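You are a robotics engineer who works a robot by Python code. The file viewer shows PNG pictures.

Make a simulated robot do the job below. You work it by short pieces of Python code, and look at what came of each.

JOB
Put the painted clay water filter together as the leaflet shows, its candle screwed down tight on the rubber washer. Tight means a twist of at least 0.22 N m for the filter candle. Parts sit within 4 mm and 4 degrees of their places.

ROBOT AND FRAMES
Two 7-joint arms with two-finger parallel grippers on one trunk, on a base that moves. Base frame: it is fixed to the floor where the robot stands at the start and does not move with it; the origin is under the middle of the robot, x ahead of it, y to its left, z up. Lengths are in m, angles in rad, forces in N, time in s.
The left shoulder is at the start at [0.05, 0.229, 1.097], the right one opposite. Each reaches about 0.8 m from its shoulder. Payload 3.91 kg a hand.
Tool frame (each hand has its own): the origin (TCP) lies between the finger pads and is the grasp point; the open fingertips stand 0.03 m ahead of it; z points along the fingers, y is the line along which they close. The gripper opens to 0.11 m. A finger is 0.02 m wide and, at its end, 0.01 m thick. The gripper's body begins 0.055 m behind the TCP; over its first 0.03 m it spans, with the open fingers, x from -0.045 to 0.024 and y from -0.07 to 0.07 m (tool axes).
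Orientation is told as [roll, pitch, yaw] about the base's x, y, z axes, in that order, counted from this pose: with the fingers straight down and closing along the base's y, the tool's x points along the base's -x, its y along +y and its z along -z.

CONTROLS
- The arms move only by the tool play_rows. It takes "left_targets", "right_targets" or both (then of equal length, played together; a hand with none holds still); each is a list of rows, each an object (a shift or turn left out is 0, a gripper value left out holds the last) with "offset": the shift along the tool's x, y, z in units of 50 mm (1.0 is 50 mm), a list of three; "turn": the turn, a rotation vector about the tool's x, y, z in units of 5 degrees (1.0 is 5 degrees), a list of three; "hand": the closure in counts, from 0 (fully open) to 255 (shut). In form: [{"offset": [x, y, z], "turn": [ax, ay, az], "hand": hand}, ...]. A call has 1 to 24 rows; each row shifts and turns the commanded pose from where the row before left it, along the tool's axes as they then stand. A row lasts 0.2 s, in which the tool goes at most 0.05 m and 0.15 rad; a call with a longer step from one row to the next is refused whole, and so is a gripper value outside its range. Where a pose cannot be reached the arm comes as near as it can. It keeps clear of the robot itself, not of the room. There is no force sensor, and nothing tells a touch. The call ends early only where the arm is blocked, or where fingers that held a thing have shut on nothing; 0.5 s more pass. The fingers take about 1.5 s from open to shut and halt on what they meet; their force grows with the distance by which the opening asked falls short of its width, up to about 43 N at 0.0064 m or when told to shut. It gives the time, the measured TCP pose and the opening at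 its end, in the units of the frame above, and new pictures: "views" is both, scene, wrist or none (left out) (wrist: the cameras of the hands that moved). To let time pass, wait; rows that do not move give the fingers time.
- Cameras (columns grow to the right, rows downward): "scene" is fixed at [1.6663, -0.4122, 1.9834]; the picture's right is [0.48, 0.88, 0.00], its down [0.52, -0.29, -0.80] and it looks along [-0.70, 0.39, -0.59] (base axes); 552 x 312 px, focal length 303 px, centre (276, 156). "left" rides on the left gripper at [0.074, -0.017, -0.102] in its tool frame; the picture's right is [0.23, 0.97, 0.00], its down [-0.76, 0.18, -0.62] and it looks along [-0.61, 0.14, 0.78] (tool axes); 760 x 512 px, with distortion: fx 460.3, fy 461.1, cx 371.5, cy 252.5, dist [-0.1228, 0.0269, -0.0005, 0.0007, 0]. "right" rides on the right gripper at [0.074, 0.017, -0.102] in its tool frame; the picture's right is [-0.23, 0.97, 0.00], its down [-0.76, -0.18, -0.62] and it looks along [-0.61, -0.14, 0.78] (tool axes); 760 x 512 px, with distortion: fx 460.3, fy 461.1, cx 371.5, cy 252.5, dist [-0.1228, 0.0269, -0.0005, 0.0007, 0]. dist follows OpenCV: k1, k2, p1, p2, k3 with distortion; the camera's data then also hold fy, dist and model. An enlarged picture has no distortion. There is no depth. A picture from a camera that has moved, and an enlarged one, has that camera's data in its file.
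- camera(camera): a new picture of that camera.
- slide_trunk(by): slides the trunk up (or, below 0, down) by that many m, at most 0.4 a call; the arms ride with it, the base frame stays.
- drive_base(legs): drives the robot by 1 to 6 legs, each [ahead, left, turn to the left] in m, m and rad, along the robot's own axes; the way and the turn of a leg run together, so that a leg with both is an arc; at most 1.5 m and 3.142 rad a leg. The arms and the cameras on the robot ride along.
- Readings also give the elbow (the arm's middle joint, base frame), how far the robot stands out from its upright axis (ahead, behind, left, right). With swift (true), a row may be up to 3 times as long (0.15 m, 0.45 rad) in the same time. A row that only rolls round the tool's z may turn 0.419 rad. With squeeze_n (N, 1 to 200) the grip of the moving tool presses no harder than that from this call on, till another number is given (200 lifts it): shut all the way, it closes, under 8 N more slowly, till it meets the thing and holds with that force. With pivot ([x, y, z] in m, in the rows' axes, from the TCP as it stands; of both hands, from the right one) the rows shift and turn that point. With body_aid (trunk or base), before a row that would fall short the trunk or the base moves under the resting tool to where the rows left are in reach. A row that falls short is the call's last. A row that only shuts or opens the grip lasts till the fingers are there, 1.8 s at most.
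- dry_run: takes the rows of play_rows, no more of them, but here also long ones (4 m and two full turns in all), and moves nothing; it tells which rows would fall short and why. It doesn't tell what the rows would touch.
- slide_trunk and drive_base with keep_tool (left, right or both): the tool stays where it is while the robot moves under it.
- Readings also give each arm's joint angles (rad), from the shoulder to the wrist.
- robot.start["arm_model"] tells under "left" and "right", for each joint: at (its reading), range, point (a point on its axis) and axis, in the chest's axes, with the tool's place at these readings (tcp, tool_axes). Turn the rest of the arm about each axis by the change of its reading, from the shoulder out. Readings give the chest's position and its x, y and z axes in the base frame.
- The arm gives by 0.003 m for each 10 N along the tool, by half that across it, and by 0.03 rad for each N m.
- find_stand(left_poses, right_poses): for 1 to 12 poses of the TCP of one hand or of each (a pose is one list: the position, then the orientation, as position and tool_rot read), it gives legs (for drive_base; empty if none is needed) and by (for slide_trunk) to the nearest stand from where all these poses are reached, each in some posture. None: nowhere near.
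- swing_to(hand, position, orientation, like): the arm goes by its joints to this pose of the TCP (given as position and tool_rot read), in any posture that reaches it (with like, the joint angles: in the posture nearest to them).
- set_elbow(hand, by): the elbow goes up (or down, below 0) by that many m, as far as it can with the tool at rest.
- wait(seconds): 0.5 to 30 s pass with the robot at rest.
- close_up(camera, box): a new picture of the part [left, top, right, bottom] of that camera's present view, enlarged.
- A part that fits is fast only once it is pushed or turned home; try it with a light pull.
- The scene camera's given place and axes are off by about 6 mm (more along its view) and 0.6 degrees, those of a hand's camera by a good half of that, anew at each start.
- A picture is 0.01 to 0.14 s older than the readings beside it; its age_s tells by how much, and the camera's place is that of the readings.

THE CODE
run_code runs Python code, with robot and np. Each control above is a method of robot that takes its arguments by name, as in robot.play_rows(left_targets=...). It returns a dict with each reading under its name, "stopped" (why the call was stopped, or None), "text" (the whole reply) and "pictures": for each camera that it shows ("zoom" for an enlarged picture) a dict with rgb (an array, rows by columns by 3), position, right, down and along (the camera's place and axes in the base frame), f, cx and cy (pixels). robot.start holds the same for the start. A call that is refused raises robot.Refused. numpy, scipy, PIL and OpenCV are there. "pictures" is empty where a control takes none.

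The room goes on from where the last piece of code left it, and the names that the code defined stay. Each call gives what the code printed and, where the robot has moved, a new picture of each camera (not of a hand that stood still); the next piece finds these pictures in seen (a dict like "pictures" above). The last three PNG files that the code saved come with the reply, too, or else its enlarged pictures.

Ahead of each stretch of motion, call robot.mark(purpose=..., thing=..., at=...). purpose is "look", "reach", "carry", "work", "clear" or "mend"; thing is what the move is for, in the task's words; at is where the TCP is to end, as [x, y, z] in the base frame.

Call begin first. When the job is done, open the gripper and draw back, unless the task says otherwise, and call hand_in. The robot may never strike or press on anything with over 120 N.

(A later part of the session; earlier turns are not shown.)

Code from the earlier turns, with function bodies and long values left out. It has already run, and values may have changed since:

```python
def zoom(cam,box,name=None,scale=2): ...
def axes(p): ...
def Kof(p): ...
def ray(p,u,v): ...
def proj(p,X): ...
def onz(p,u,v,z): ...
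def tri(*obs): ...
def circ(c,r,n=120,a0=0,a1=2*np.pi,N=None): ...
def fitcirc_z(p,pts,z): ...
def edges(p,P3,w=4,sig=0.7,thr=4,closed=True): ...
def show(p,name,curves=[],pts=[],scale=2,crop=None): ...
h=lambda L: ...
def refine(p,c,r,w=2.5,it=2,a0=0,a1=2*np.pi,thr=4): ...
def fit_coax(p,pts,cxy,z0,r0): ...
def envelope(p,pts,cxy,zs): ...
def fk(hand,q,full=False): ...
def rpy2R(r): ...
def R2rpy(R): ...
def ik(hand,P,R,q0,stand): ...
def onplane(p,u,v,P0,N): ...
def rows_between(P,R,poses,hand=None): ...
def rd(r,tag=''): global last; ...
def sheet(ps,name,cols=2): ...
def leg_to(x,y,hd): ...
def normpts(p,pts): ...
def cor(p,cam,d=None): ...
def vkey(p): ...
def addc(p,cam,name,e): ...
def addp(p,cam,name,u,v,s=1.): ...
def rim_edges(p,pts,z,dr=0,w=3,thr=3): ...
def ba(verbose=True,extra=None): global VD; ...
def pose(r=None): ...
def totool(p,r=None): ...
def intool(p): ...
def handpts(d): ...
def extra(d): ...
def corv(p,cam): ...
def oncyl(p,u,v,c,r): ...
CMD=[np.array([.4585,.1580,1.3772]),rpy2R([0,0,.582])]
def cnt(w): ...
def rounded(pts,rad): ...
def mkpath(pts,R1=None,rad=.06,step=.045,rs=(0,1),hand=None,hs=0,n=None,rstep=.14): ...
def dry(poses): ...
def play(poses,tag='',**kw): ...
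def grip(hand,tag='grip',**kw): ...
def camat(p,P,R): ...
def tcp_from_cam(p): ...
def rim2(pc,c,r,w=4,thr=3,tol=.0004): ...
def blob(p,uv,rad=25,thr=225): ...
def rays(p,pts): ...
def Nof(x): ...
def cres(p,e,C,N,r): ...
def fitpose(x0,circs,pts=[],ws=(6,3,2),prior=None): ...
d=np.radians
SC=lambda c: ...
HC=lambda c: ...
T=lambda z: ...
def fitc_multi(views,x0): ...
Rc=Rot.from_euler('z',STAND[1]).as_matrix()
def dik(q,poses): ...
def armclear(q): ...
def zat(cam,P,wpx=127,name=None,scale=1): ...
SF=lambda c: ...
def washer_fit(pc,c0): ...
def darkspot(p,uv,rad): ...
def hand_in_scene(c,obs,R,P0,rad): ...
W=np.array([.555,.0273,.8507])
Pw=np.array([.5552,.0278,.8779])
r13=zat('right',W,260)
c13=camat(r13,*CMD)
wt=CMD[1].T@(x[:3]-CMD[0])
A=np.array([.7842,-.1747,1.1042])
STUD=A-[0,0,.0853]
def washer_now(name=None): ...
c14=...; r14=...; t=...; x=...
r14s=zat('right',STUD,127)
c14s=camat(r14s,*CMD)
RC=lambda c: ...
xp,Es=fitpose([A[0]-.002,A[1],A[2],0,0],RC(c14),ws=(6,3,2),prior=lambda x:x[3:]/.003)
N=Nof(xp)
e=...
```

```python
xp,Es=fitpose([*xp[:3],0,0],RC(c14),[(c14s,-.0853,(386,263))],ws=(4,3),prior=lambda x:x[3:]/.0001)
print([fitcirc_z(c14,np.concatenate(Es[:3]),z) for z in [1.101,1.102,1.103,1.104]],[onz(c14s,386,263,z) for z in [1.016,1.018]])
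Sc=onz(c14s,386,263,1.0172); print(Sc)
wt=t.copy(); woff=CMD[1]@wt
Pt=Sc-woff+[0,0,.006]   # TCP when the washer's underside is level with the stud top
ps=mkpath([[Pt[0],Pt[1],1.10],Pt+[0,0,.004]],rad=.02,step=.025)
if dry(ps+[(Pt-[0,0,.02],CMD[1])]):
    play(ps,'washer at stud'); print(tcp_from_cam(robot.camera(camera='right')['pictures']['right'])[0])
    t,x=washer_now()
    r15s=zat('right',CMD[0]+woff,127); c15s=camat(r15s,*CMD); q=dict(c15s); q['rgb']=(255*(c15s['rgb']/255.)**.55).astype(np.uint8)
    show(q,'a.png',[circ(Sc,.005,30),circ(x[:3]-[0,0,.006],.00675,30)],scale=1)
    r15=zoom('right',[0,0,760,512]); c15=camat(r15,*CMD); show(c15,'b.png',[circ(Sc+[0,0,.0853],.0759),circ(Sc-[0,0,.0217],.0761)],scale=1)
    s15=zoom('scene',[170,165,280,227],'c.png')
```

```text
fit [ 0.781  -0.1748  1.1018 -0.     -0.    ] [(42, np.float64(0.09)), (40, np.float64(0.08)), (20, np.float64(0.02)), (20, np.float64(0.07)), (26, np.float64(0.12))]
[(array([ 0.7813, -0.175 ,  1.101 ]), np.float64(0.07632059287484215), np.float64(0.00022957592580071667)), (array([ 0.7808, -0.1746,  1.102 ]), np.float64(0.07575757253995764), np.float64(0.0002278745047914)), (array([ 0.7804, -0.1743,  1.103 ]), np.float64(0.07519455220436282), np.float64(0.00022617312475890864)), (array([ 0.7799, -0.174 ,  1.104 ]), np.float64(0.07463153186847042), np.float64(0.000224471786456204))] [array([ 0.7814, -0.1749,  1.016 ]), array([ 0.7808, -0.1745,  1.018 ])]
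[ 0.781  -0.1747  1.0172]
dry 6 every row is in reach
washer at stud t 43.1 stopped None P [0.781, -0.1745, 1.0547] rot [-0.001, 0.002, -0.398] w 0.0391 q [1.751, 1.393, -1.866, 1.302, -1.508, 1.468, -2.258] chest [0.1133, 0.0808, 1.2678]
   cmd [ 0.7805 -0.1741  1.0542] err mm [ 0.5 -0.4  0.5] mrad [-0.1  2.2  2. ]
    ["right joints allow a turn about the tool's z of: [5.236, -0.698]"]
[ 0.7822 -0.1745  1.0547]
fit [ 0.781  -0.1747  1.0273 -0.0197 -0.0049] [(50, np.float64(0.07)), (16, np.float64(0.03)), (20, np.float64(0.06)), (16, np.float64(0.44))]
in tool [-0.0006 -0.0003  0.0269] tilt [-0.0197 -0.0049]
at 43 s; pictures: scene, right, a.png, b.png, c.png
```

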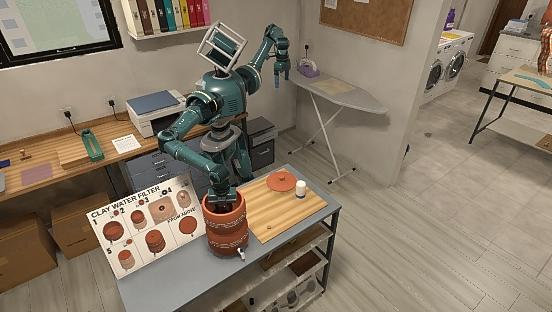

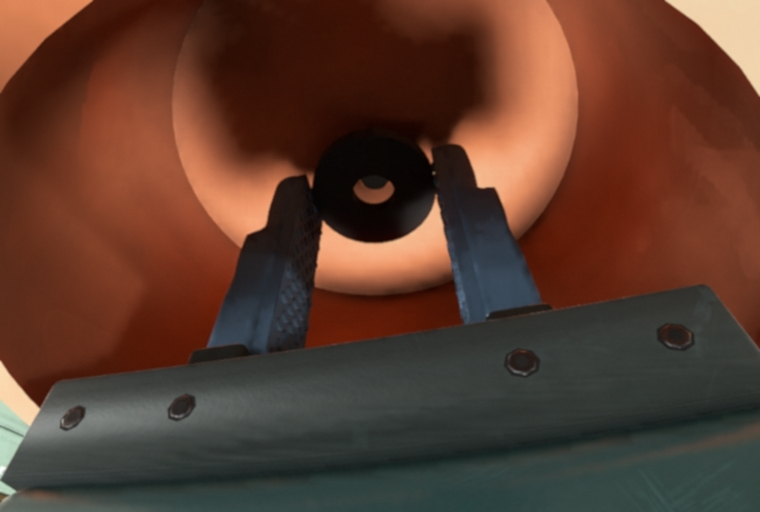

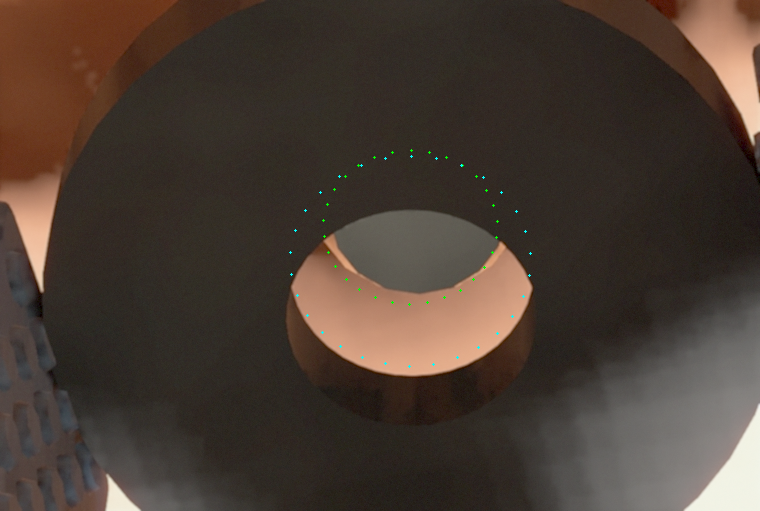

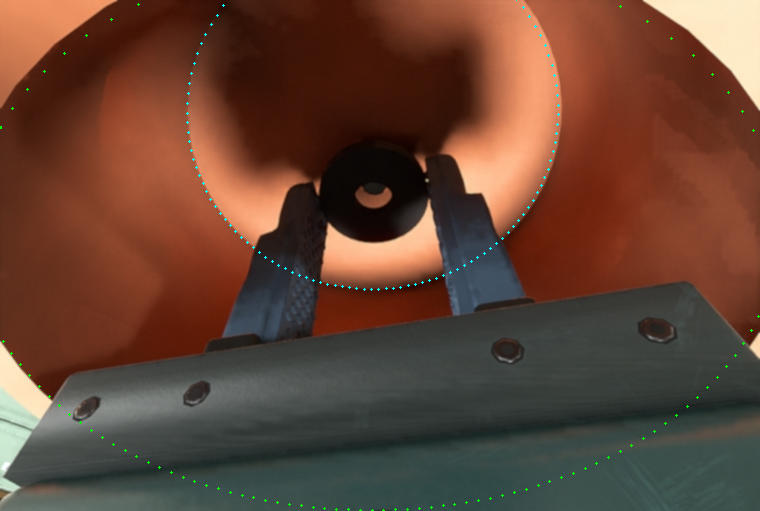

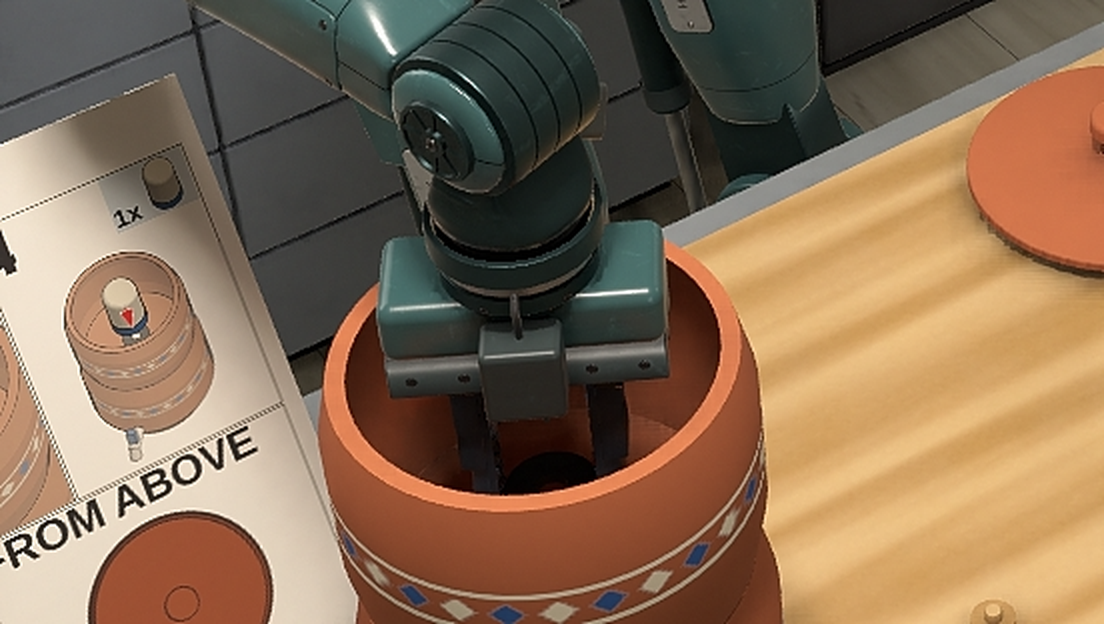

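```python
C0=Sc+[0,0,.0853]
e=edges(c15,circ(C0,.0759,500),w=16,thr=8); e=e[(e[:,1]<330)|((e[:,0]<45)&(e[:,1]<385))]; print(len(e))
for z in [1.101,1.102,1.103,1.104]: print(fitcirc_z(c15,e,z))
st=[(335,237),(356,270),(385,288),(420,293),(455,286),(484,267),(499,241)]
for z in [1.016,1.017,1.018,1.019]: print('stud',fitcirc_z(c15s,st,z))
print('hole top',fitcirc_z(c15s,[(287,315),(411,210),(535,315),(411,425),(325,240),(500,241)],x[2]))
for dz in [.005,.006]: print('hole bottom',fitcirc_z(c15s,[(292,291),(330,347),(411,376),(495,348),(531,293)],x[2]-dz))
```

```text
55
(array([ 0.7824, -0.1754,  1.101 ]), np.float64(0.07879932644411877), np.float64(4.3553012967890773e-05))
(array([ 0.7813, -0.1746,  1.102 ]), np.float64(0.07736086783098381), np.float64(4.275796464156751e-05))
(array([ 0.7801, -0.1737,  1.103 ]), np.float64(0.0759224095220589), np.float64(4.1962916664307695e-05))
(array([ 0.7789, -0.1729,  1.104 ]), np.float64(0.07448395151223822), np.float64(4.1167869017946695e-05))
stud (array([ 0.7813, -0.1744,  1.016 ]), np.float64(0.00495923373173871), np.float64(2.5735079886587004e-05))
stud (array([ 0.7809, -0.174 ,  1.017 ]), np.float64(0.004923755536162916), np.float64(2.5550968752529314e-05))
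stud (array([ 0.7804, -0.1737,  1.018 ]), np.float64(0.00488827732978767), np.float64(2.5366857640466496e-05))
stud (array([ 0.78  , -0.1734,  1.019 ]), np.float64(0.004852799112677026), np.float64(2.5182746549896708e-05))
hole top (array([ 0.781 , -0.1747,  1.0273]), np.float64(0.00679471504643629), np.float64(2.2881440050273384e-05))
hole bottom (array([ 0.781 , -0.1745,  1.0223]), np.float64(0.006848770117202141), np.float64(3.445133473595914e-05))
hole bottom (array([ 0.7814, -0.1749,  1.0213]), np.float64(0.006900082223888329), np.float64(3.470945501574998e-05))
at 43 s; pictures: none, as the robot has not moved
```

```python
P1=CMD[0]+[-.0006,.0008,-.002]
play([(P1,CMD[1]),(P1-[0,0,.002],CMD[1]),(P1-[0,0,.004],CMD[1]),(P1-[0,0,.006],CMD[1])],'thread washer')
t,x=washer_now()
def holeview(name):
    r=zat('right',CMD[0]+woff,180); q=dict(camat(r,*CMD)); q['rgb']=(255*(r['rgb']/255.)**.55).astype(np.uint8); show(q,name,[],scale=1); return r
r16=holeview('a.png')
if np.linalg.norm(t-wt)<.0008 and abs(x[3:]).max()<.06:
    play(mkpath([[*CMD[0][:2],1.0297]],step=.006),'washer down'); t,x=washer_now(); r17=holeview('b.png')
```

```text
thread washer t 44.1 stopped None P [0.7798, -0.1744, 1.0495] rot [0.001, 0.001, -0.398] w 0.0391 q [1.738, 1.398, -1.868, 1.316, -1.51, 1.45, -2.251] chest [0.1133, 0.0808, 1.2679]
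   cmd [ 0.7799 -0.1733  1.0462] err mm [-0.1 -1.1  3.3] mrad [1.3 0.5 2. ]
    ["right joints allow a turn about the tool's z of: [5.236, -0.698]"]
fit [ 0.7803 -0.1739  1.0195 -0.023  -0.0097] [(50, np.float64(0.07)), (16, np.float64(0.02)), (24, np.float64(0.07)), (16, np.float64(0.41))]
in tool [-0.0005 -0.0004  0.0267] tilt [-0.023  -0.0097]
washer down t 45.5 stopped stopped in row 5 (right hand): the held thing left the tool; the commanded pose is now the measured one P [0.7807, -0.1723, 1.0301] rot [-0.001, 0.004, -0.4] w 0.0381 q [1.695, 1.386, -1.88, 1.3, -1.497, 1.4, -2.257] chest [0.1135, 0.0807, 1.2677]
   cmd [ 0.7799 -0.1733  1.0297] err mm [0.8 1.  0.4] mrad [0.6 4.1 0. ]
    ["right joints allow a turn about the tool's z of: [5.236, -0.698]"]
Traceback (most recent call last):
  File "code44", line 8, in <module>
    play(mkpath([[*CMD[0][:2],1.0297]],step=.006),'washer down'); t,x=washer_now(); r17=holeview('b.png')
    ~~~~^^^^^^^^^^^^^^^^^^^^^^^^^^^^^^^^^^^^^^^^^^^^^^^^^^^^^^^^
  File "code20", line 31, in play
    if r['stopped'] or np.linalg.norm(e)>12: raise RuntimeError('stopped/short')
                                             ^^^^^^^^^^^^^^^^^^^^^^^^^^^^^^^^^^^
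RuntimeError: stopped/short
at 45 s; pictures: scene, right, a.png
```

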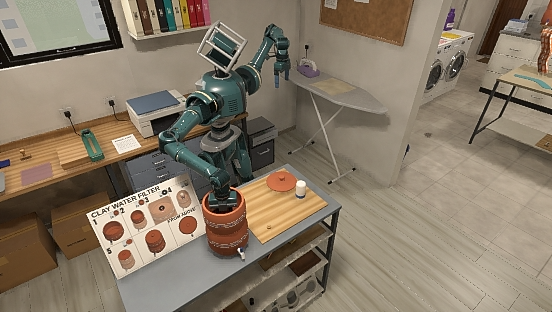

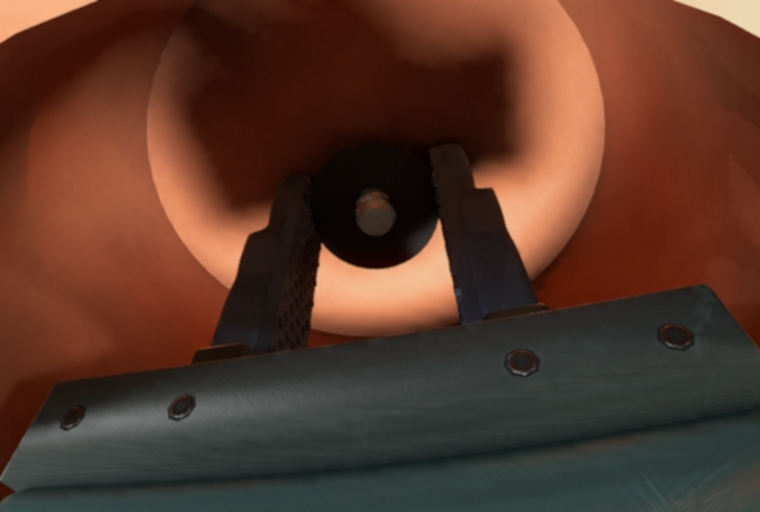

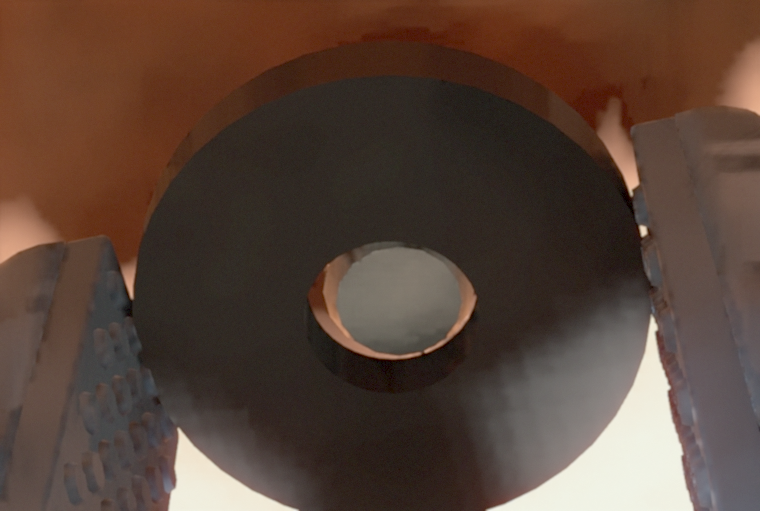

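```python
print(last['text'])
r17=zoom('right',[280,135,470,263]); print(tcp_from_cam(r17)[0])
CMD[0]=np.array([.7799,-.1733,1.0297])
def gam(c,g=.5):
    q=dict(c); q['rgb']=(255*(c['rgb']/255.)**g).astype(np.uint8); return q
c17=gam(camat(r17,*CMD))
def wfit(c,x0,ws=(14,6,3)):
    cs=[(c,0,.02,d(-75),d(30),50,1,2),(c,0,.02,d(120),d(190),30,.6,.5),(c,-.006,.02,d(120),d(190),30,.6,.5)]
    return fitpose([*x0,0,0],cs,ws=ws,prior=lambda x:x[3:]/.1)[0]
x=wfit(c17,[.7805,-.1738,1.013]); N=Nof(x)
show(c17,'a.png',[circ(x[:3],.02,60,N=N),circ(x[:3],.00675,30,N=N),circ(x[:3]-N*.006,.02,60,N=N),circ([.7805,-.1738,1.0177],.005,24)],scale=2)
```

```text
time: 45.5
left_position: [0.2688, 0.3975, 1.3319]
left_tool_rot: [-0.002, -0.001, 0.582]
left_grip_width: 0.11
left_joint angles: [-0.248, 2.433, 0.918, 2.002, -0.616, 1.585, -2.18]
left_elbow: [-0.0125, 0.4976, 1.5034]
right_position: [0.7807, -0.1723, 1.0301]
right_tool_rot: [-0.001, 0.004, -0.4]
right_grip_width: 0.0381
right_joint angles: [1.695, 1.386, -1.88, 1.3, -1.497, 1.4, -2.257]
right_elbow: [0.5104, -0.2959, 1.2714]
right joints allow a turn about the tool's z of: [5.236, -0.698]
trunk travel left (down, up): [-0.487, 0.016]
robot x, y, heading: [0.1134, 0.0816, 0.58]
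stands out: [0.478, 0.295, 0.49, 0.63]
chest position: [0.1135, 0.0807, 1.2677]
chest axes: [[0.8354, 0.5496, -0.0002], [-0.5496, 0.8354, 0.0002], [0.0002, -0.0001, 1.0]]
stopped in row 5 (right hand): the held thing left the tool; the commanded pose is now the measured one
[ 0.7812 -0.1747  1.0303]
fit [ 0.7808 -0.1736  1.0137 -0.0692  0.008 ] [(26, np.float64(0.11)), (29, np.float64(0.06)), (30, np.float64(0.04))]
at 45 s; pictures: a.png
```

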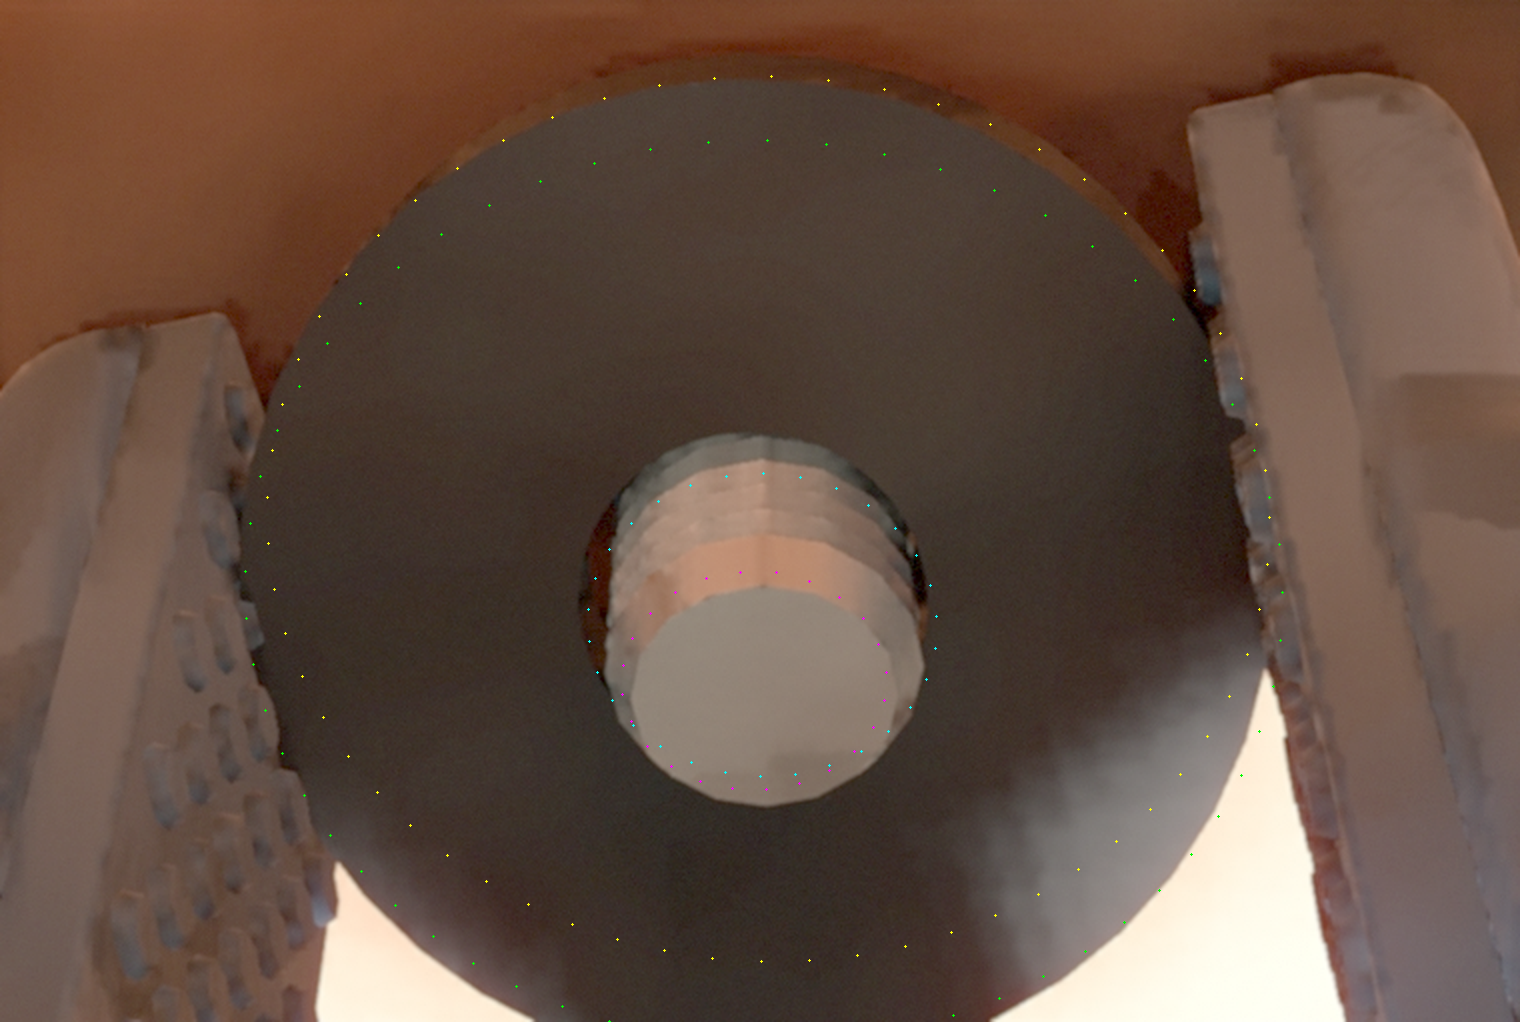

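```python
robot.mark(purpose='clear',thing='rubber washer',at=CMD[0].tolist())
grip(cnt(.052),'release washer',squeeze_n=200)
r18=zoom('right',[280,115,470,243]); print(tcp_from_cam(r18)[0])
c18=gam(camat(r18,*CMD))
show(c18,'a.png',[circ([.781,-.1738,1.002],.02,60),circ([.781,-.1738,.996],.02,60),circ([.781,-.1738,1.0177],.005,24)],scale=2)
```

```text
release washer t 46.7 stopped None P [0.7814, -0.1725, 1.0309] rot [-0.001, 0.004, -0.4] w 0.0524 q [1.693, 1.382, -1.88, 1.297, -1.496, 1.398, -2.257] chest [0.1133, 0.0808, 1.2678]
   cmd [ 0.7799 -0.1733  1.0297] err mm [1.5 0.8 1.2] mrad [0.6 4.1 0. ]
    ["right joints allow a turn about the tool's z of: [5.236, -0.698]"]
[ 0.7812 -0.173   1.03  ]
at 47 s; pictures: scene, right, a.png
```

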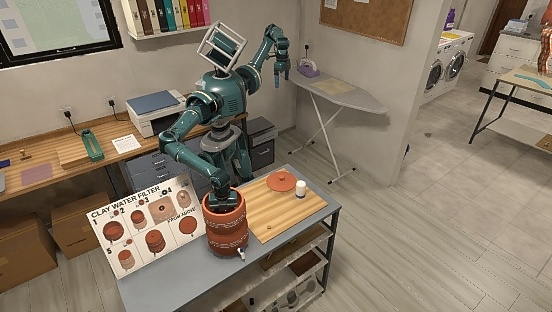

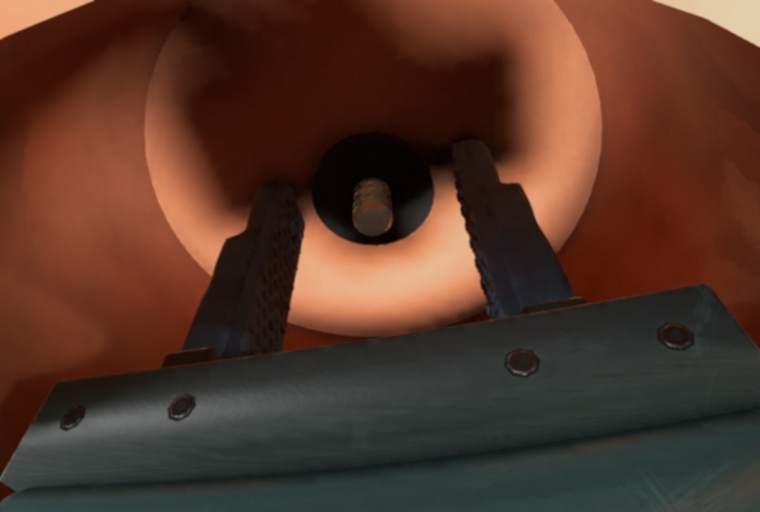

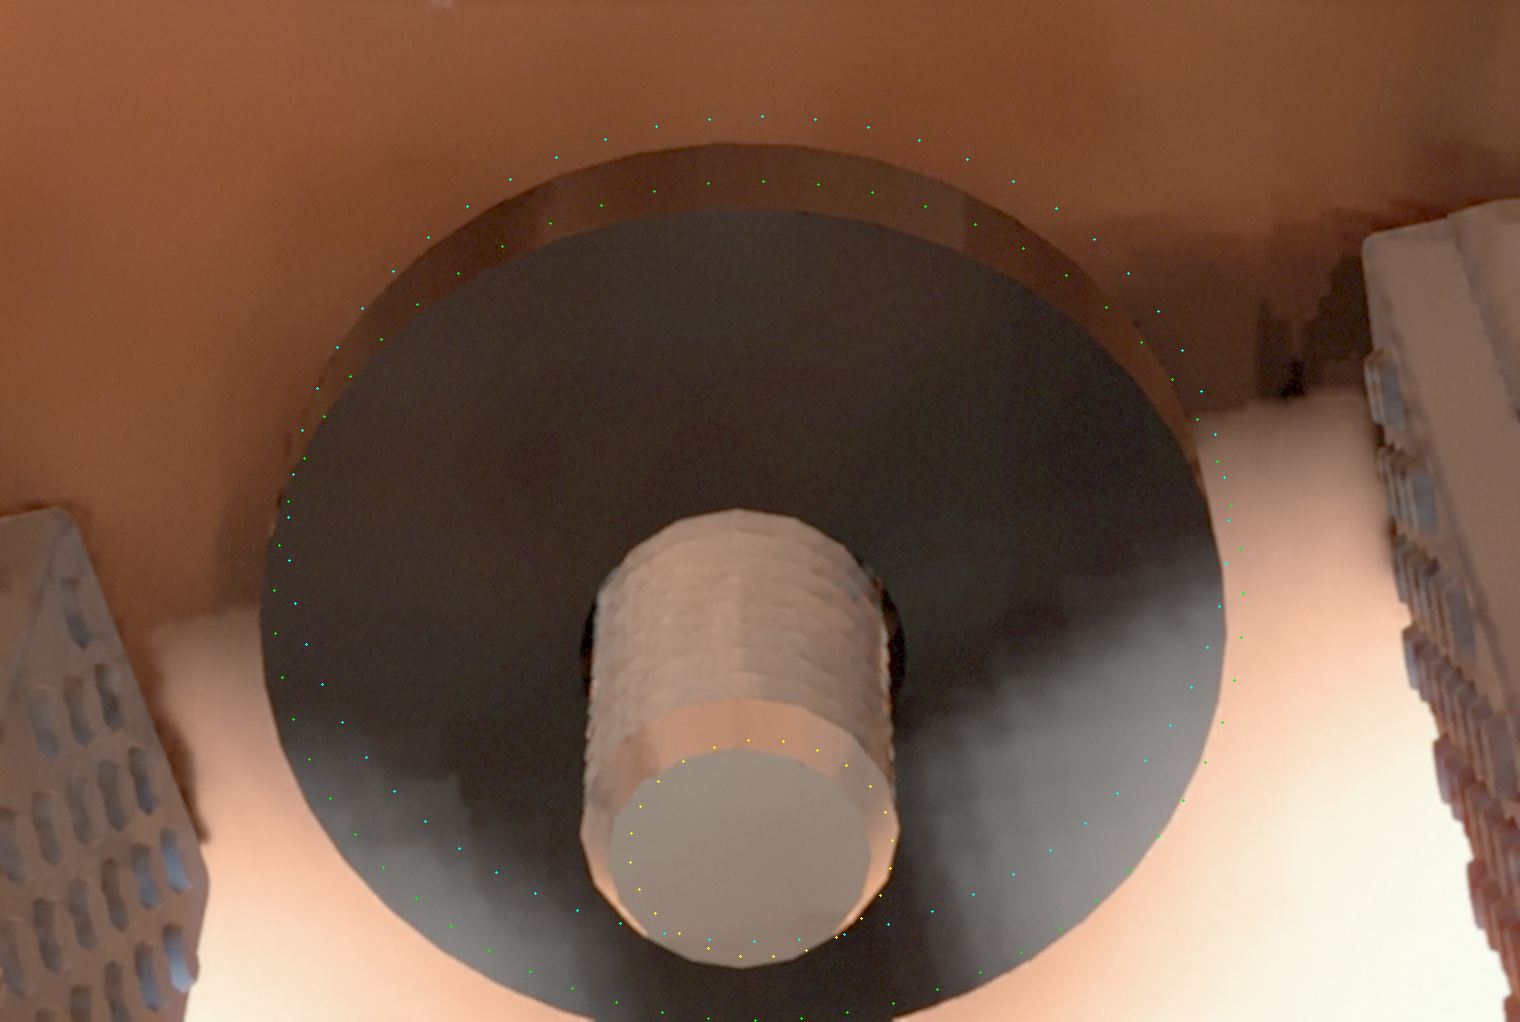

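```python
x=fitpose([.781,-.1745,1.003,0,0],[(c18,0,.02,d(-110),d(60),50,1,2),(c18,0,.02,d(120),d(190),30,1,.5),(c18,-.006,.02,d(120),d(190),30,1,.5)],ws=(10,5,3),prior=lambda x:x[3:]/.1)[0]
print('stud top', [fitcirc_z(c18,h([(612,850),(742,750),(871,850),(742,967)]),z)[:2] for z in [1.017,1.018,1.019]])
CMD[0]=np.array([.7808,-.1729,1.0302]); CMD[1]=rpy2R([0,.002,-.4])
Cb=np.array([.6891,.2765,.845]); Rk=rpy2R([0,0,.2]); Pk=Cb+[0,0,.07]
ps=mkpath([[*CMD[0][:2],1.18],[.735,.06,1.17],[Cb[0],Cb[1],1.08],Pk+[0,0,.065]],Rk,rad=[.05,.1,.08],rs=(.2,.9),hand=cnt(.074),hs=.2)
print([ (round(np.linalg.norm(p[0][:2]-A[:2]),3),round(p[0][2],3)) for p in ps])
for q in dik(last['right_joint angles'],ps+[(Pk,Rk)])[::2]: print(q.round(2),armclear(q))
if dry(ps+[(Pk,Rk)]):
    robot.mark(purpose='reach',thing='filter candle',at=Pk.tolist()); play(ps,'to candle'); print(armclear(last['right_joint angles']))
    r19=zat('right',Cb+[0,0,.04],330); c19=camat(r19,*CMD); print(tcp_from_cam(r19)[0])
    show(c19,'a.png',[circ(Cb,.0265,60),circ(Cb+[0,0,.019],.025,60),circ(Cb+[0,0,.078],.025,60)],scale=2)
```

```text
fit [ 0.7814 -0.1749  1.0022 -0.0025 -0.0018] [(37, np.float64(0.01)), (30, np.float64(0.03)), (30, np.float64(0.02))]
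stud top [(array([ 0.7813, -0.175 ,  1.017 ]), np.float64(0.005012775619556836)), (array([ 0.7808, -0.1746,  1.018 ]), np.float64(0.004968903472481257)), (array([ 0.7802, -0.1742,  1.019 ]), np.float64(0.004925031325085308))]
[(np.float64(0.004), np.float64(1.047)), (np.float64(0.004), np.float64(1.082)), (np.float64(0.004), np.float64(1.125)), (np.float64(0.014), np.float64(1.166)), (np.float64(0.054), np.float64(1.178)), (np.float64(0.097), np.float64(1.176)), (np.float64(0.14), np.float64(1.174)), (np.float64(0.183), np.float64(1.171)), (np.float64(0.225), np.float64(1.164)), (np.float64(0.267), np.float64(1.154)), (np.float64(0.309), np.float64(1.141)), (np.float64(0.349), np.float64(1.126)), (np.float64(0.389), np.float64(1.109)), (np.float64(0.425), np.float64(1.087)), (np.float64(0.451), np.float64(1.053)), (np.float64(0.46), np.float64(1.017)), (np.float64(0.461), np.float64(0.992)), (np.float64(0.461), np.float64(0.98))]
[ 1.73  1.39 -1.86  1.31 -1.51  1.45 -2.25] (array([ 0.5092, -0.2961,  1.2736]), np.float64(0.15382898304241643), np.float64(0.14297233930973746))
[ 1.87  1.39 -1.78  1.3  -1.54  1.67 -2.25] (array([ 0.5085, -0.2962,  1.2859]), np.float64(0.1767302108262396), np.float64(0.20192836928902116))
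[ 1.95  1.31 -1.73  1.35 -1.52  1.79 -2.17] (array([ 0.5224, -0.2781,  1.3017]), np.float64(0.19090230269530428), np.float64(0.23655298233457656))
[ 1.91  1.18 -1.73  1.44 -1.46  1.74 -2.06] (array([ 0.5439, -0.2459,  1.3107]), np.float64(0.19695687300711806), np.float64(0.23821341905740345))
[ 1.87  1.01 -1.73  1.46 -1.42  1.68 -1.99] (array([ 0.5666, -0.1987,  1.3178]), np.float64(0.21098817474549314), np.float64(0.24053452519989446))
[ 1.8   0.82 -1.73  1.41 -1.42  1.61 -1.96] (array([ 0.5838, -0.1399,  1.3166]), np.float64(0.2315339265971563), np.float64(0.240130588316804))
[ 1.73  0.6  -1.73  1.28 -1.43  1.54 -1.98] (array([ 0.5902, -0.0725,  1.3058]), np.float64(0.25824966669174826), np.float64(0.24078167554958452))
[ 1.62  0.41 -1.75  1.11 -1.46  1.45 -2.06] (array([ 0.5842, -0.0123,  1.2774]), np.float64(0.27847714478440294), np.float64(0.2428470861574152))
[ 1.51  0.35 -1.78  1.03 -1.5   1.35 -2.09] (array([0.5792, 0.0041, 1.2467]), np.float64(0.27683750834537185), np.float64(0.23324789044819794))
[ 1.38  0.29 -1.81  0.89 -1.54  1.23 -2.14] (array([0.5679, 0.0201, 1.2049]), np.float64(0.2749004709940943), np.float64(0.22710203653534114))
dry 19 every row is in reach
to candle t 50.6 stopped None P [0.6898, 0.2772, 0.9804] rot [-0.004, 0.004, 0.2] w 0.0742 q [1.478, 0.344, -1.749, 0.998, -1.529, 1.351, -2.103] chest [0.1133, 0.0809, 1.2675]
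   cmd [0.6891 0.2765 0.98  ] err mm [0.7 0.7 0.4] mrad [-4.7  3.1  0. ]
    ["right joints allow a turn about the tool's z of: [5.061, -0.873]"]
(array([0.5775, 0.007 , 1.2366]), np.float64(0.27526501912053764), np.float64(0.2298035291854257))
[0.6907 0.2758 0.979 ]
at 51 s; pictures: scene, right, a.png
```

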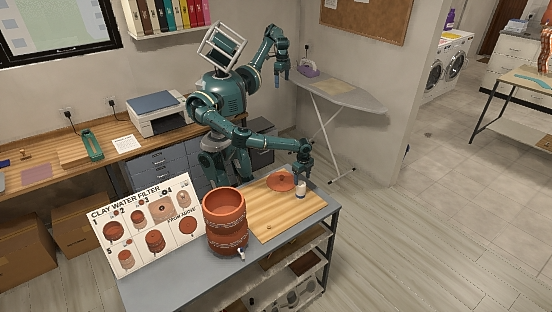

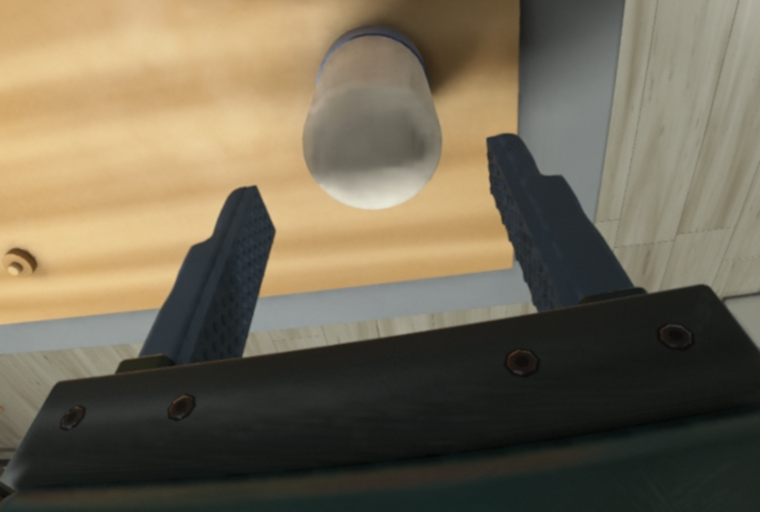

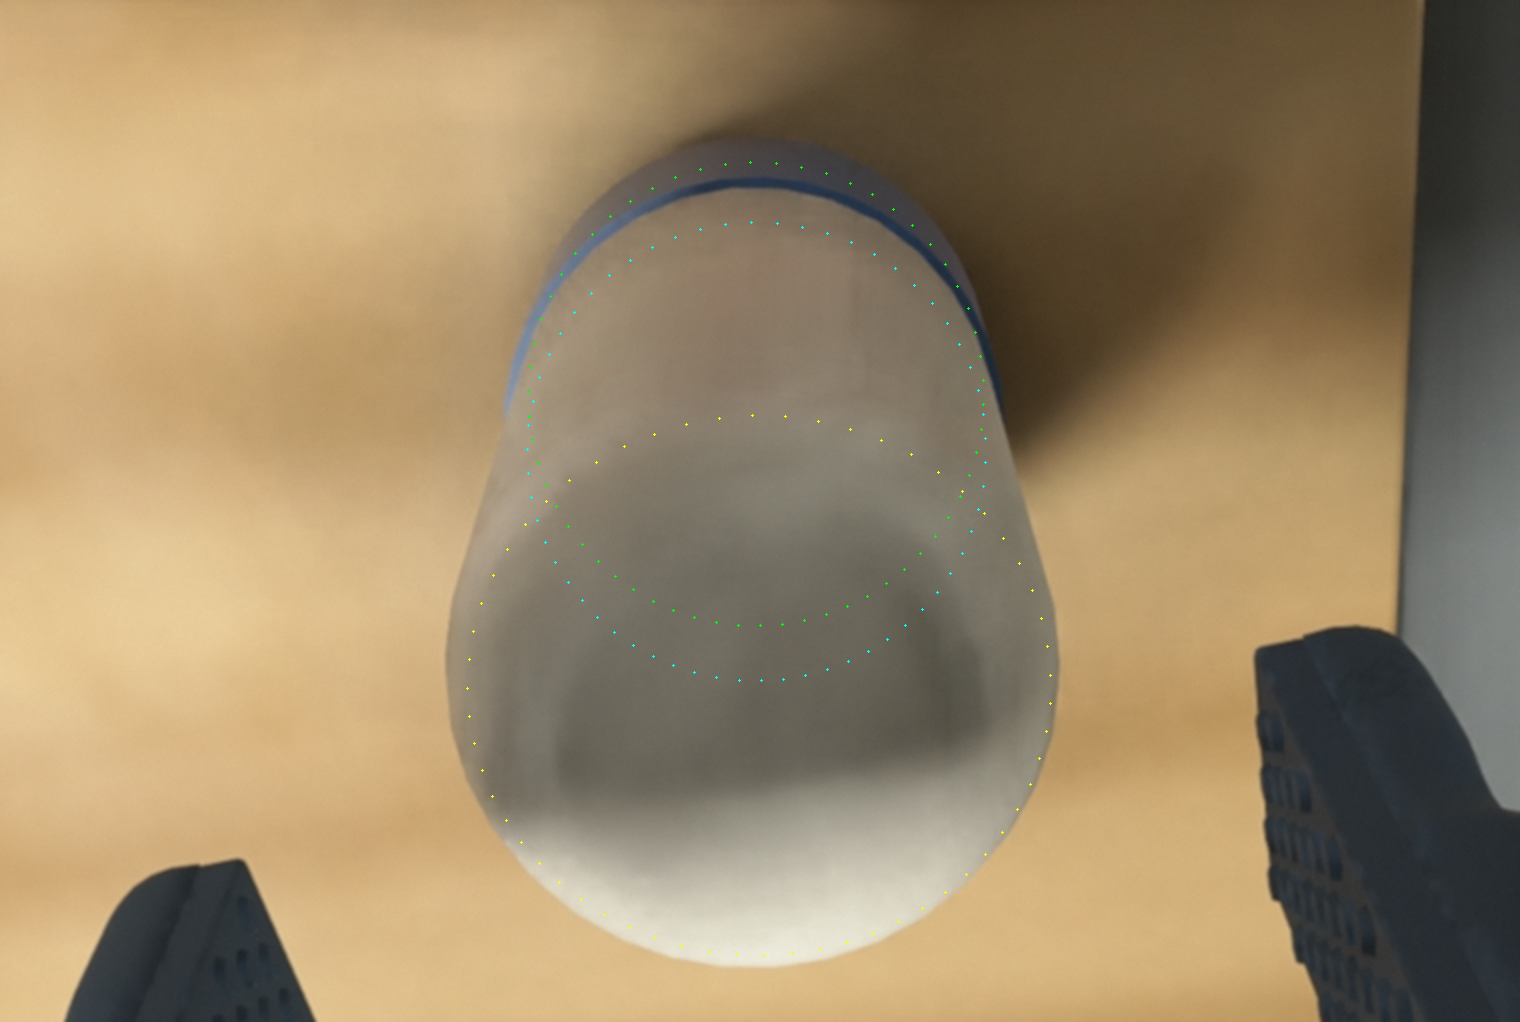

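```python
print(R2rpy(tcp_from_cam(r19)[1]), R2rpy(Rc@fk('right',last['right_joint angles'])[1]))
CMD[1]=rpy2R([-.003,.003,.2]); CMD[0]=CMD[0]+[.0007,0,0]
c19=camat(r19,*CMD)
for z in [.845,.846,.847]:
    c,r,_=fitcirc_z(c19,h([(545,275),(620,182),(755,138),(885,182),(968,280)]),z); print('base',refine(c19,c,r,w=4,a0=d(115),a1=d(240),thr=1.5)[:3])
for z in [.862,.864,.866]:
    c,r,_=fitcirc_z(c19,h([(535,325),(610,237),(757,188),(900,240),(975,328)]),z); print('white',refine(c19,c,r,w=2,a0=d(112),a1=d(245),thr=2)[:3])
cc=refine(c19,c,r,w=2,a0=d(112),a1=d(245),thr=2)[0]
zs=np.arange(.9,.94,.0025);print(np.c_[zs,envelope(c19,h([(446,660),(1059,660),(490,825),(755,967),(1015,825),(482,500),(1023,500)]),[.6875,.2758],zs)])
```

```text
[-0.005   0.0033  0.2016] [-0.0021  0.0033  0.1999]
base (array([0.6875, 0.2758, 0.845 ]), np.float64(0.02709625054513325), np.float64(0.0001777114700512704))
base (array([0.6872, 0.2758, 0.846 ]), np.float64(0.026984091660429428), np.float64(0.00017687616766205825))
base (array([0.6869, 0.2758, 0.847 ]), np.float64(0.026869039422585013), np.float64(0.00017611652658327347))
white (array([0.688 , 0.2758, 0.862 ]), np.float64(0.026301356021898856), np.float64(4.013755500373262e-05))
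white (array([0.6873, 0.2758, 0.864 ]), np.float64(0.026061921298611027), np.float64(3.9772227269162716e-05))
white (array([0.6866, 0.2758, 0.866 ]), np.float64(0.02582248768317301), np.float64(3.9406899564921144e-05))
[[0.9    0.0308 0.0308 0.0375 0.0434 0.0375 0.0261 0.026 ]
 [0.9025 0.0302 0.0301 0.0363 0.0418 0.0363 0.026  0.026 ]
 [0.905  0.0295 0.0295 0.0351 0.0402 0.0351 0.026  0.026 ]
 [0.9075 0.0289 0.0289 0.0339 0.0385 0.0339 0.0261 0.026 ]
 [0.91   0.0283 0.0283 0.0327 0.0369 0.0327 0.0261 0.0261]
 [0.9125 0.0278 0.0278 0.0316 0.0353 0.0316 0.0262 0.0262]
 [0.915  0.0273 0.0273 0.0305 0.0337 0.0304 0.0264 0.0264]
 [0.9175 0.0269 0.0269 0.0294 0.0321 0.0294 0.0266 0.0266]
 [0.92   0.0265 0.0265 0.0283 0.0304 0.0283 0.0268 0.0268]
 [0.9225 0.0261 0.0261 0.0273 0.0288 0.0273 0.027  0.027 ]
 [0.925  0.0258 0.0259 0.0263 0.0272 0.0263 0.0273 0.0273]
 [0.9275 0.0256 0.0256 0.0253 0.0256 0.0253 0.0276 0.0276]
 [0.93   0.0254 0.0255 0.0244 0.0239 0.0244 0.0279 0.028 ]
 [0.9325 0.0253 0.0253 0.0235 0.0223 0.0236 0.0283 0.0284]
 [0.935  0.0252 0.0253 0.0227 0.0207 0.0228 0.0287 0.0288]
 [0.9375 0.0252 0.0253 0.022  0.0191 0.0221 0.0291 0.0292]]
at 51 s; pictures: none, as the robot has not moved
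```

```python
Cb=np.array([.6873,.2758,.846]); Pk=Cb+[0,0,.07]
play(mkpath([Pk],Rk,step=.028,rs=(0,.5))+[(Pk,Rk,cnt(.046))],'grip candle',squeeze_n=20)
def candle_now(name=None,ct=np.array([0,0,.07])):
    P,R=CMD; r=zat('right',P+R@[0,0,.02],380); c=camat(r,P,R); az=np.arctan2(*(c['position']-P)[[1,0]]); B=P+R@ct
    cs=[(c,0,.027,az-d(45),az+d(45),40,1,1),(c,.018,.026,az-d(60),az+d(60),50,.4,2)]
    # side silhouettes
    def sil(x,w):
        N=Nof(x); o=c['position']; v=o-x[:3]; v-=N*(v@N); D_=np.linalg.norm(v); v/=D_; s=np.cross(N,v); a=np.arccos(.026/D_)
        return np.concatenate([edges(c,np.array([x[:3]+N*z+.026*(v*np.cos(a)+sg*s*np.sin(a)) for z in np.linspace(.024,.036,10)]),w=w,thr=1.5) for sg in (-1,1)])
    x=np.array([*B,-R[0,2],-R[1,2]])
    x=fitpose(x,cs,ws=(8,4,3),prior=lambda y:np.r_[(y[3:]-[-R[0,2],-R[1,2]])/.003,(y[2]-B[2])/.0005])[0]; N=Nof(x)
    t=R.T@(x[:3]-P); print('candle base in tool',t,'axis',R.T@N)
    if name: show(c,name,[circ(x[:3],.027,60,N=N),circ(x[:3]+N*.018,.026,60,N=N),circ(x[:3]+N*.0815,.0254,60,N=N)],scale=1)
    return t,x,r
ct,x,r20=candle_now('a.png')
```

```text
grip candle t 53.4 stopped None P [0.6853, 0.2757, 0.9173] rot [0.005, -0.002, 0.201] w 0.0509 q [1.381, 0.307, -1.801, 0.93, -1.546, 1.227, -2.121] chest [0.1133, 0.0808, 1.2676]
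   cmd [0.6873 0.2758 0.916 ] err mm [-2.  -0.1  1.3] mrad [ 5.3 -1.   1. ]
    ["right joints allow a turn about the tool's z of: [5.061, -0.873]"]
fit [ 0.6882  0.2759  0.846  -0.0001  0.0002] [(32, np.float64(0.27)), (37, np.float64(0.04))]
candle base in tool [-0.0009 -0.0001  0.07  ] axis [ 0.      0.0002 -1.    ]
at 53 s; pictures: scene, right, a.png
```

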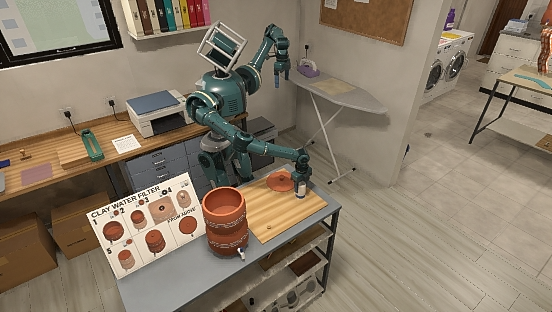

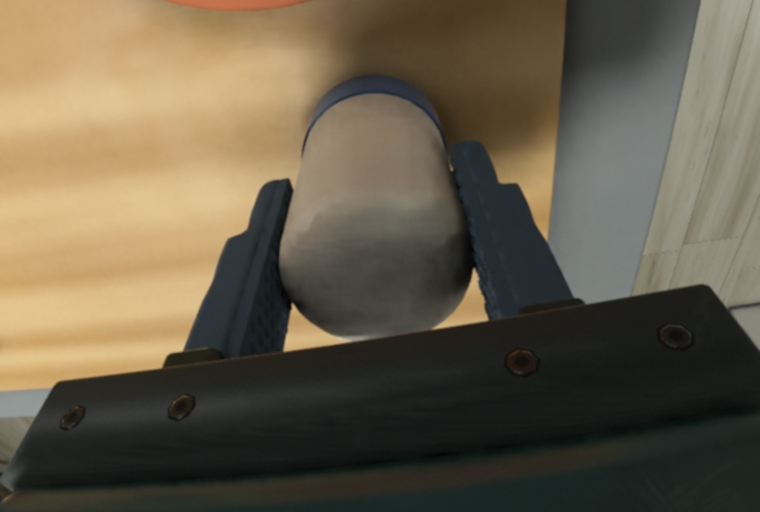

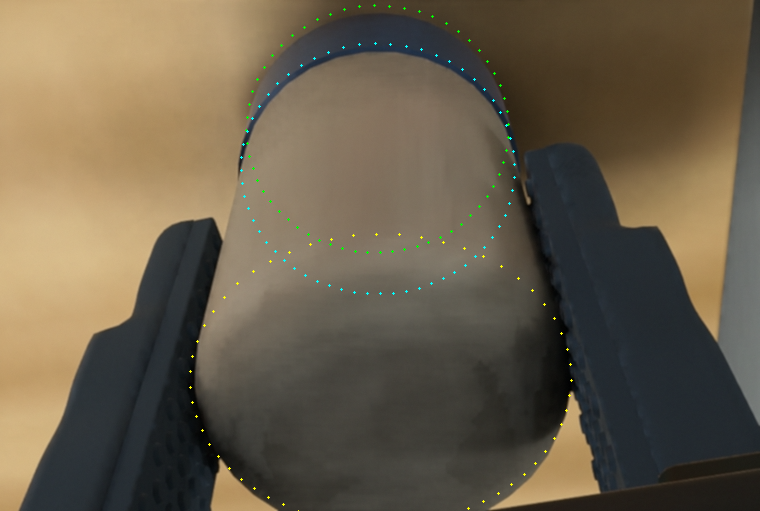

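```python
c20=camat(r20,*CMD)
for z in [.862,.863,.864,.865]:
    c,r,_=fitcirc_z(c20,[(252,122),(300,72),(377,52),(455,72),(503,122)],z); o=refine(c20,c,r,w=2,a0=d(112),a1=d(245),thr=2); print('white',o[:3],CMD[1].T@(o[0]-CMD[0]))
for z in [.844,.845,.846]:
    c,r,_=fitcirc_z(c20,[(265,72),(310,31),(375,14),(440,31),(487,72)],z); o=refine(c20,c,r,w=3,a0=d(130),a1=d(225),thr=1.5); print('base',o[:3],CMD[1].T@(o[0]-CMD[0]))
```

```text
white (array([0.6912, 0.2757, 0.862 ]), np.float64(0.026929762440993366), np.float64(0.0001502867024268399)) [-0.0038 -0.0008  0.054 ]
white (array([0.6907, 0.2757, 0.863 ]), np.float64(0.026757761127876558), np.float64(0.0001493030210831141)) [-0.0033 -0.0007  0.053 ]
white (array([0.6902, 0.2758, 0.864 ]), np.float64(0.02658433075898707), np.float64(0.00014875022604026527)) [-0.0028 -0.0006  0.052 ]
white (array([0.6897, 0.2758, 0.865 ]), np.float64(0.026412302941099544), np.float64(0.00014776459292262456)) [-0.0023 -0.0005  0.051 ]
base (array([0.6905, 0.2759, 0.844 ]), np.float64(0.02731999194835694), np.float64(3.85047310723448e-05)) [-0.0031 -0.0005  0.072 ]
base (array([0.69  , 0.2759, 0.845 ]), np.float64(0.027162598882637154), np.float64(3.828288132459905e-05)) [-0.0027 -0.0004  0.071 ]
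base (array([0.6895, 0.2759, 0.846 ]), np.float64(0.027005205516956714), np.float64(3.806103150126115e-05)) [-0.0022 -0.0003  0.07  ]
at 53 s; pictures: none, as the robot has not moved
```

```python
ct=np.array([-.0022,-.0003,.07]); S=np.array([.7822,-.1746,1.0177])
Pa=np.r_[S[:2]-(Rk@ct)[:2],1.195]
ps=mkpath([[.688,.27,1.08],[.745,.02,1.205],Pa+[0,0,.005]],rad=[.1,.12],step=.042)
print([ (round(np.linalg.norm(p[0][:2]-A[:2]),3),round(p[0][2],3)) for p in ps])
if dry(ps):
    robot.mark(purpose='carry',thing='filter candle',at=[Pa[0],Pa[1],1.085]); play(ps,'candle over')
    ct,x,r21=candle_now('a.png',ct)
    r22=zoom('right',[0,0,760,512]); c22=camat(r22,*CMD); print(tcp_from_cam(r22)[0],R2rpy(tcp_from_cam(r22)[1]))
    show(c22,'b.png',[circ(S+[0,0,.0853],.0759),circ(S+[0,0,.0853],.0841)],scale=1)
    r22s=zat('right',S,127); c22s=gam(camat(r22s,*CMD),.6); show(c22s,'c.png',[circ(S,.005,24),circ(S-[0,0,.015],.02,60)],scale=1)
```

```text
[(np.float64(0.46), np.float64(0.933)), (np.float64(0.459), np.float64(0.966)), (np.float64(0.456), np.float64(1.008)), (np.float64(0.443), np.float64(1.048)), (np.float64(0.421), np.float64(1.083)), (np.float64(0.389), np.float64(1.11)), (np.float64(0.352), np.float64(1.13)), (np.float64(0.315), np.float64(1.148)), (np.float64(0.277), np.float64(1.166)), (np.float64(0.238), np.float64(1.18)), (np.float64(0.197), np.float64(1.191)), (np.float64(0.156), np.float64(1.198)), (np.float64(0.114), np.float64(1.202)), (np.float64(0.073), np.float64(1.202)), (np.float64(0.037), np.float64(1.201)), (np.float64(0.013), np.float64(1.2)), (np.float64(0.004), np.float64(1.2))]
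dry 17 every row is in reach
candle over t 57.3 stopped None P [0.7775, -0.1757, 1.1974] rot [0.005, -0.004, 0.201] w 0.0509 q [1.974, 1.353, -1.672, 1.246, -1.578, 1.871, -2.871] chest [0.1141, 0.0796, 1.2666]
   cmd [ 0.78   -0.1747  1.2   ] err mm [-2.5 -1.  -2.6] mrad [ 5.7 -2.9  1. ]
    ["right joints allow a turn about the tool's z of: [5.76, 0.0]"]
fit [ 0.7823 -0.1746  1.13   -0.0001  0.0002] [(34, np.float64(0.04)), (50, np.float64(0.03))]
candle base in tool [-0.0023 -0.0003  0.07  ] axis [ 0.      0.0002 -1.    ]
[ 0.778  -0.1782  1.1987] [ 0.0052 -0.0032  0.2012]
at 57 s; pictures: scene, right, a.png, b.png, c.png
```

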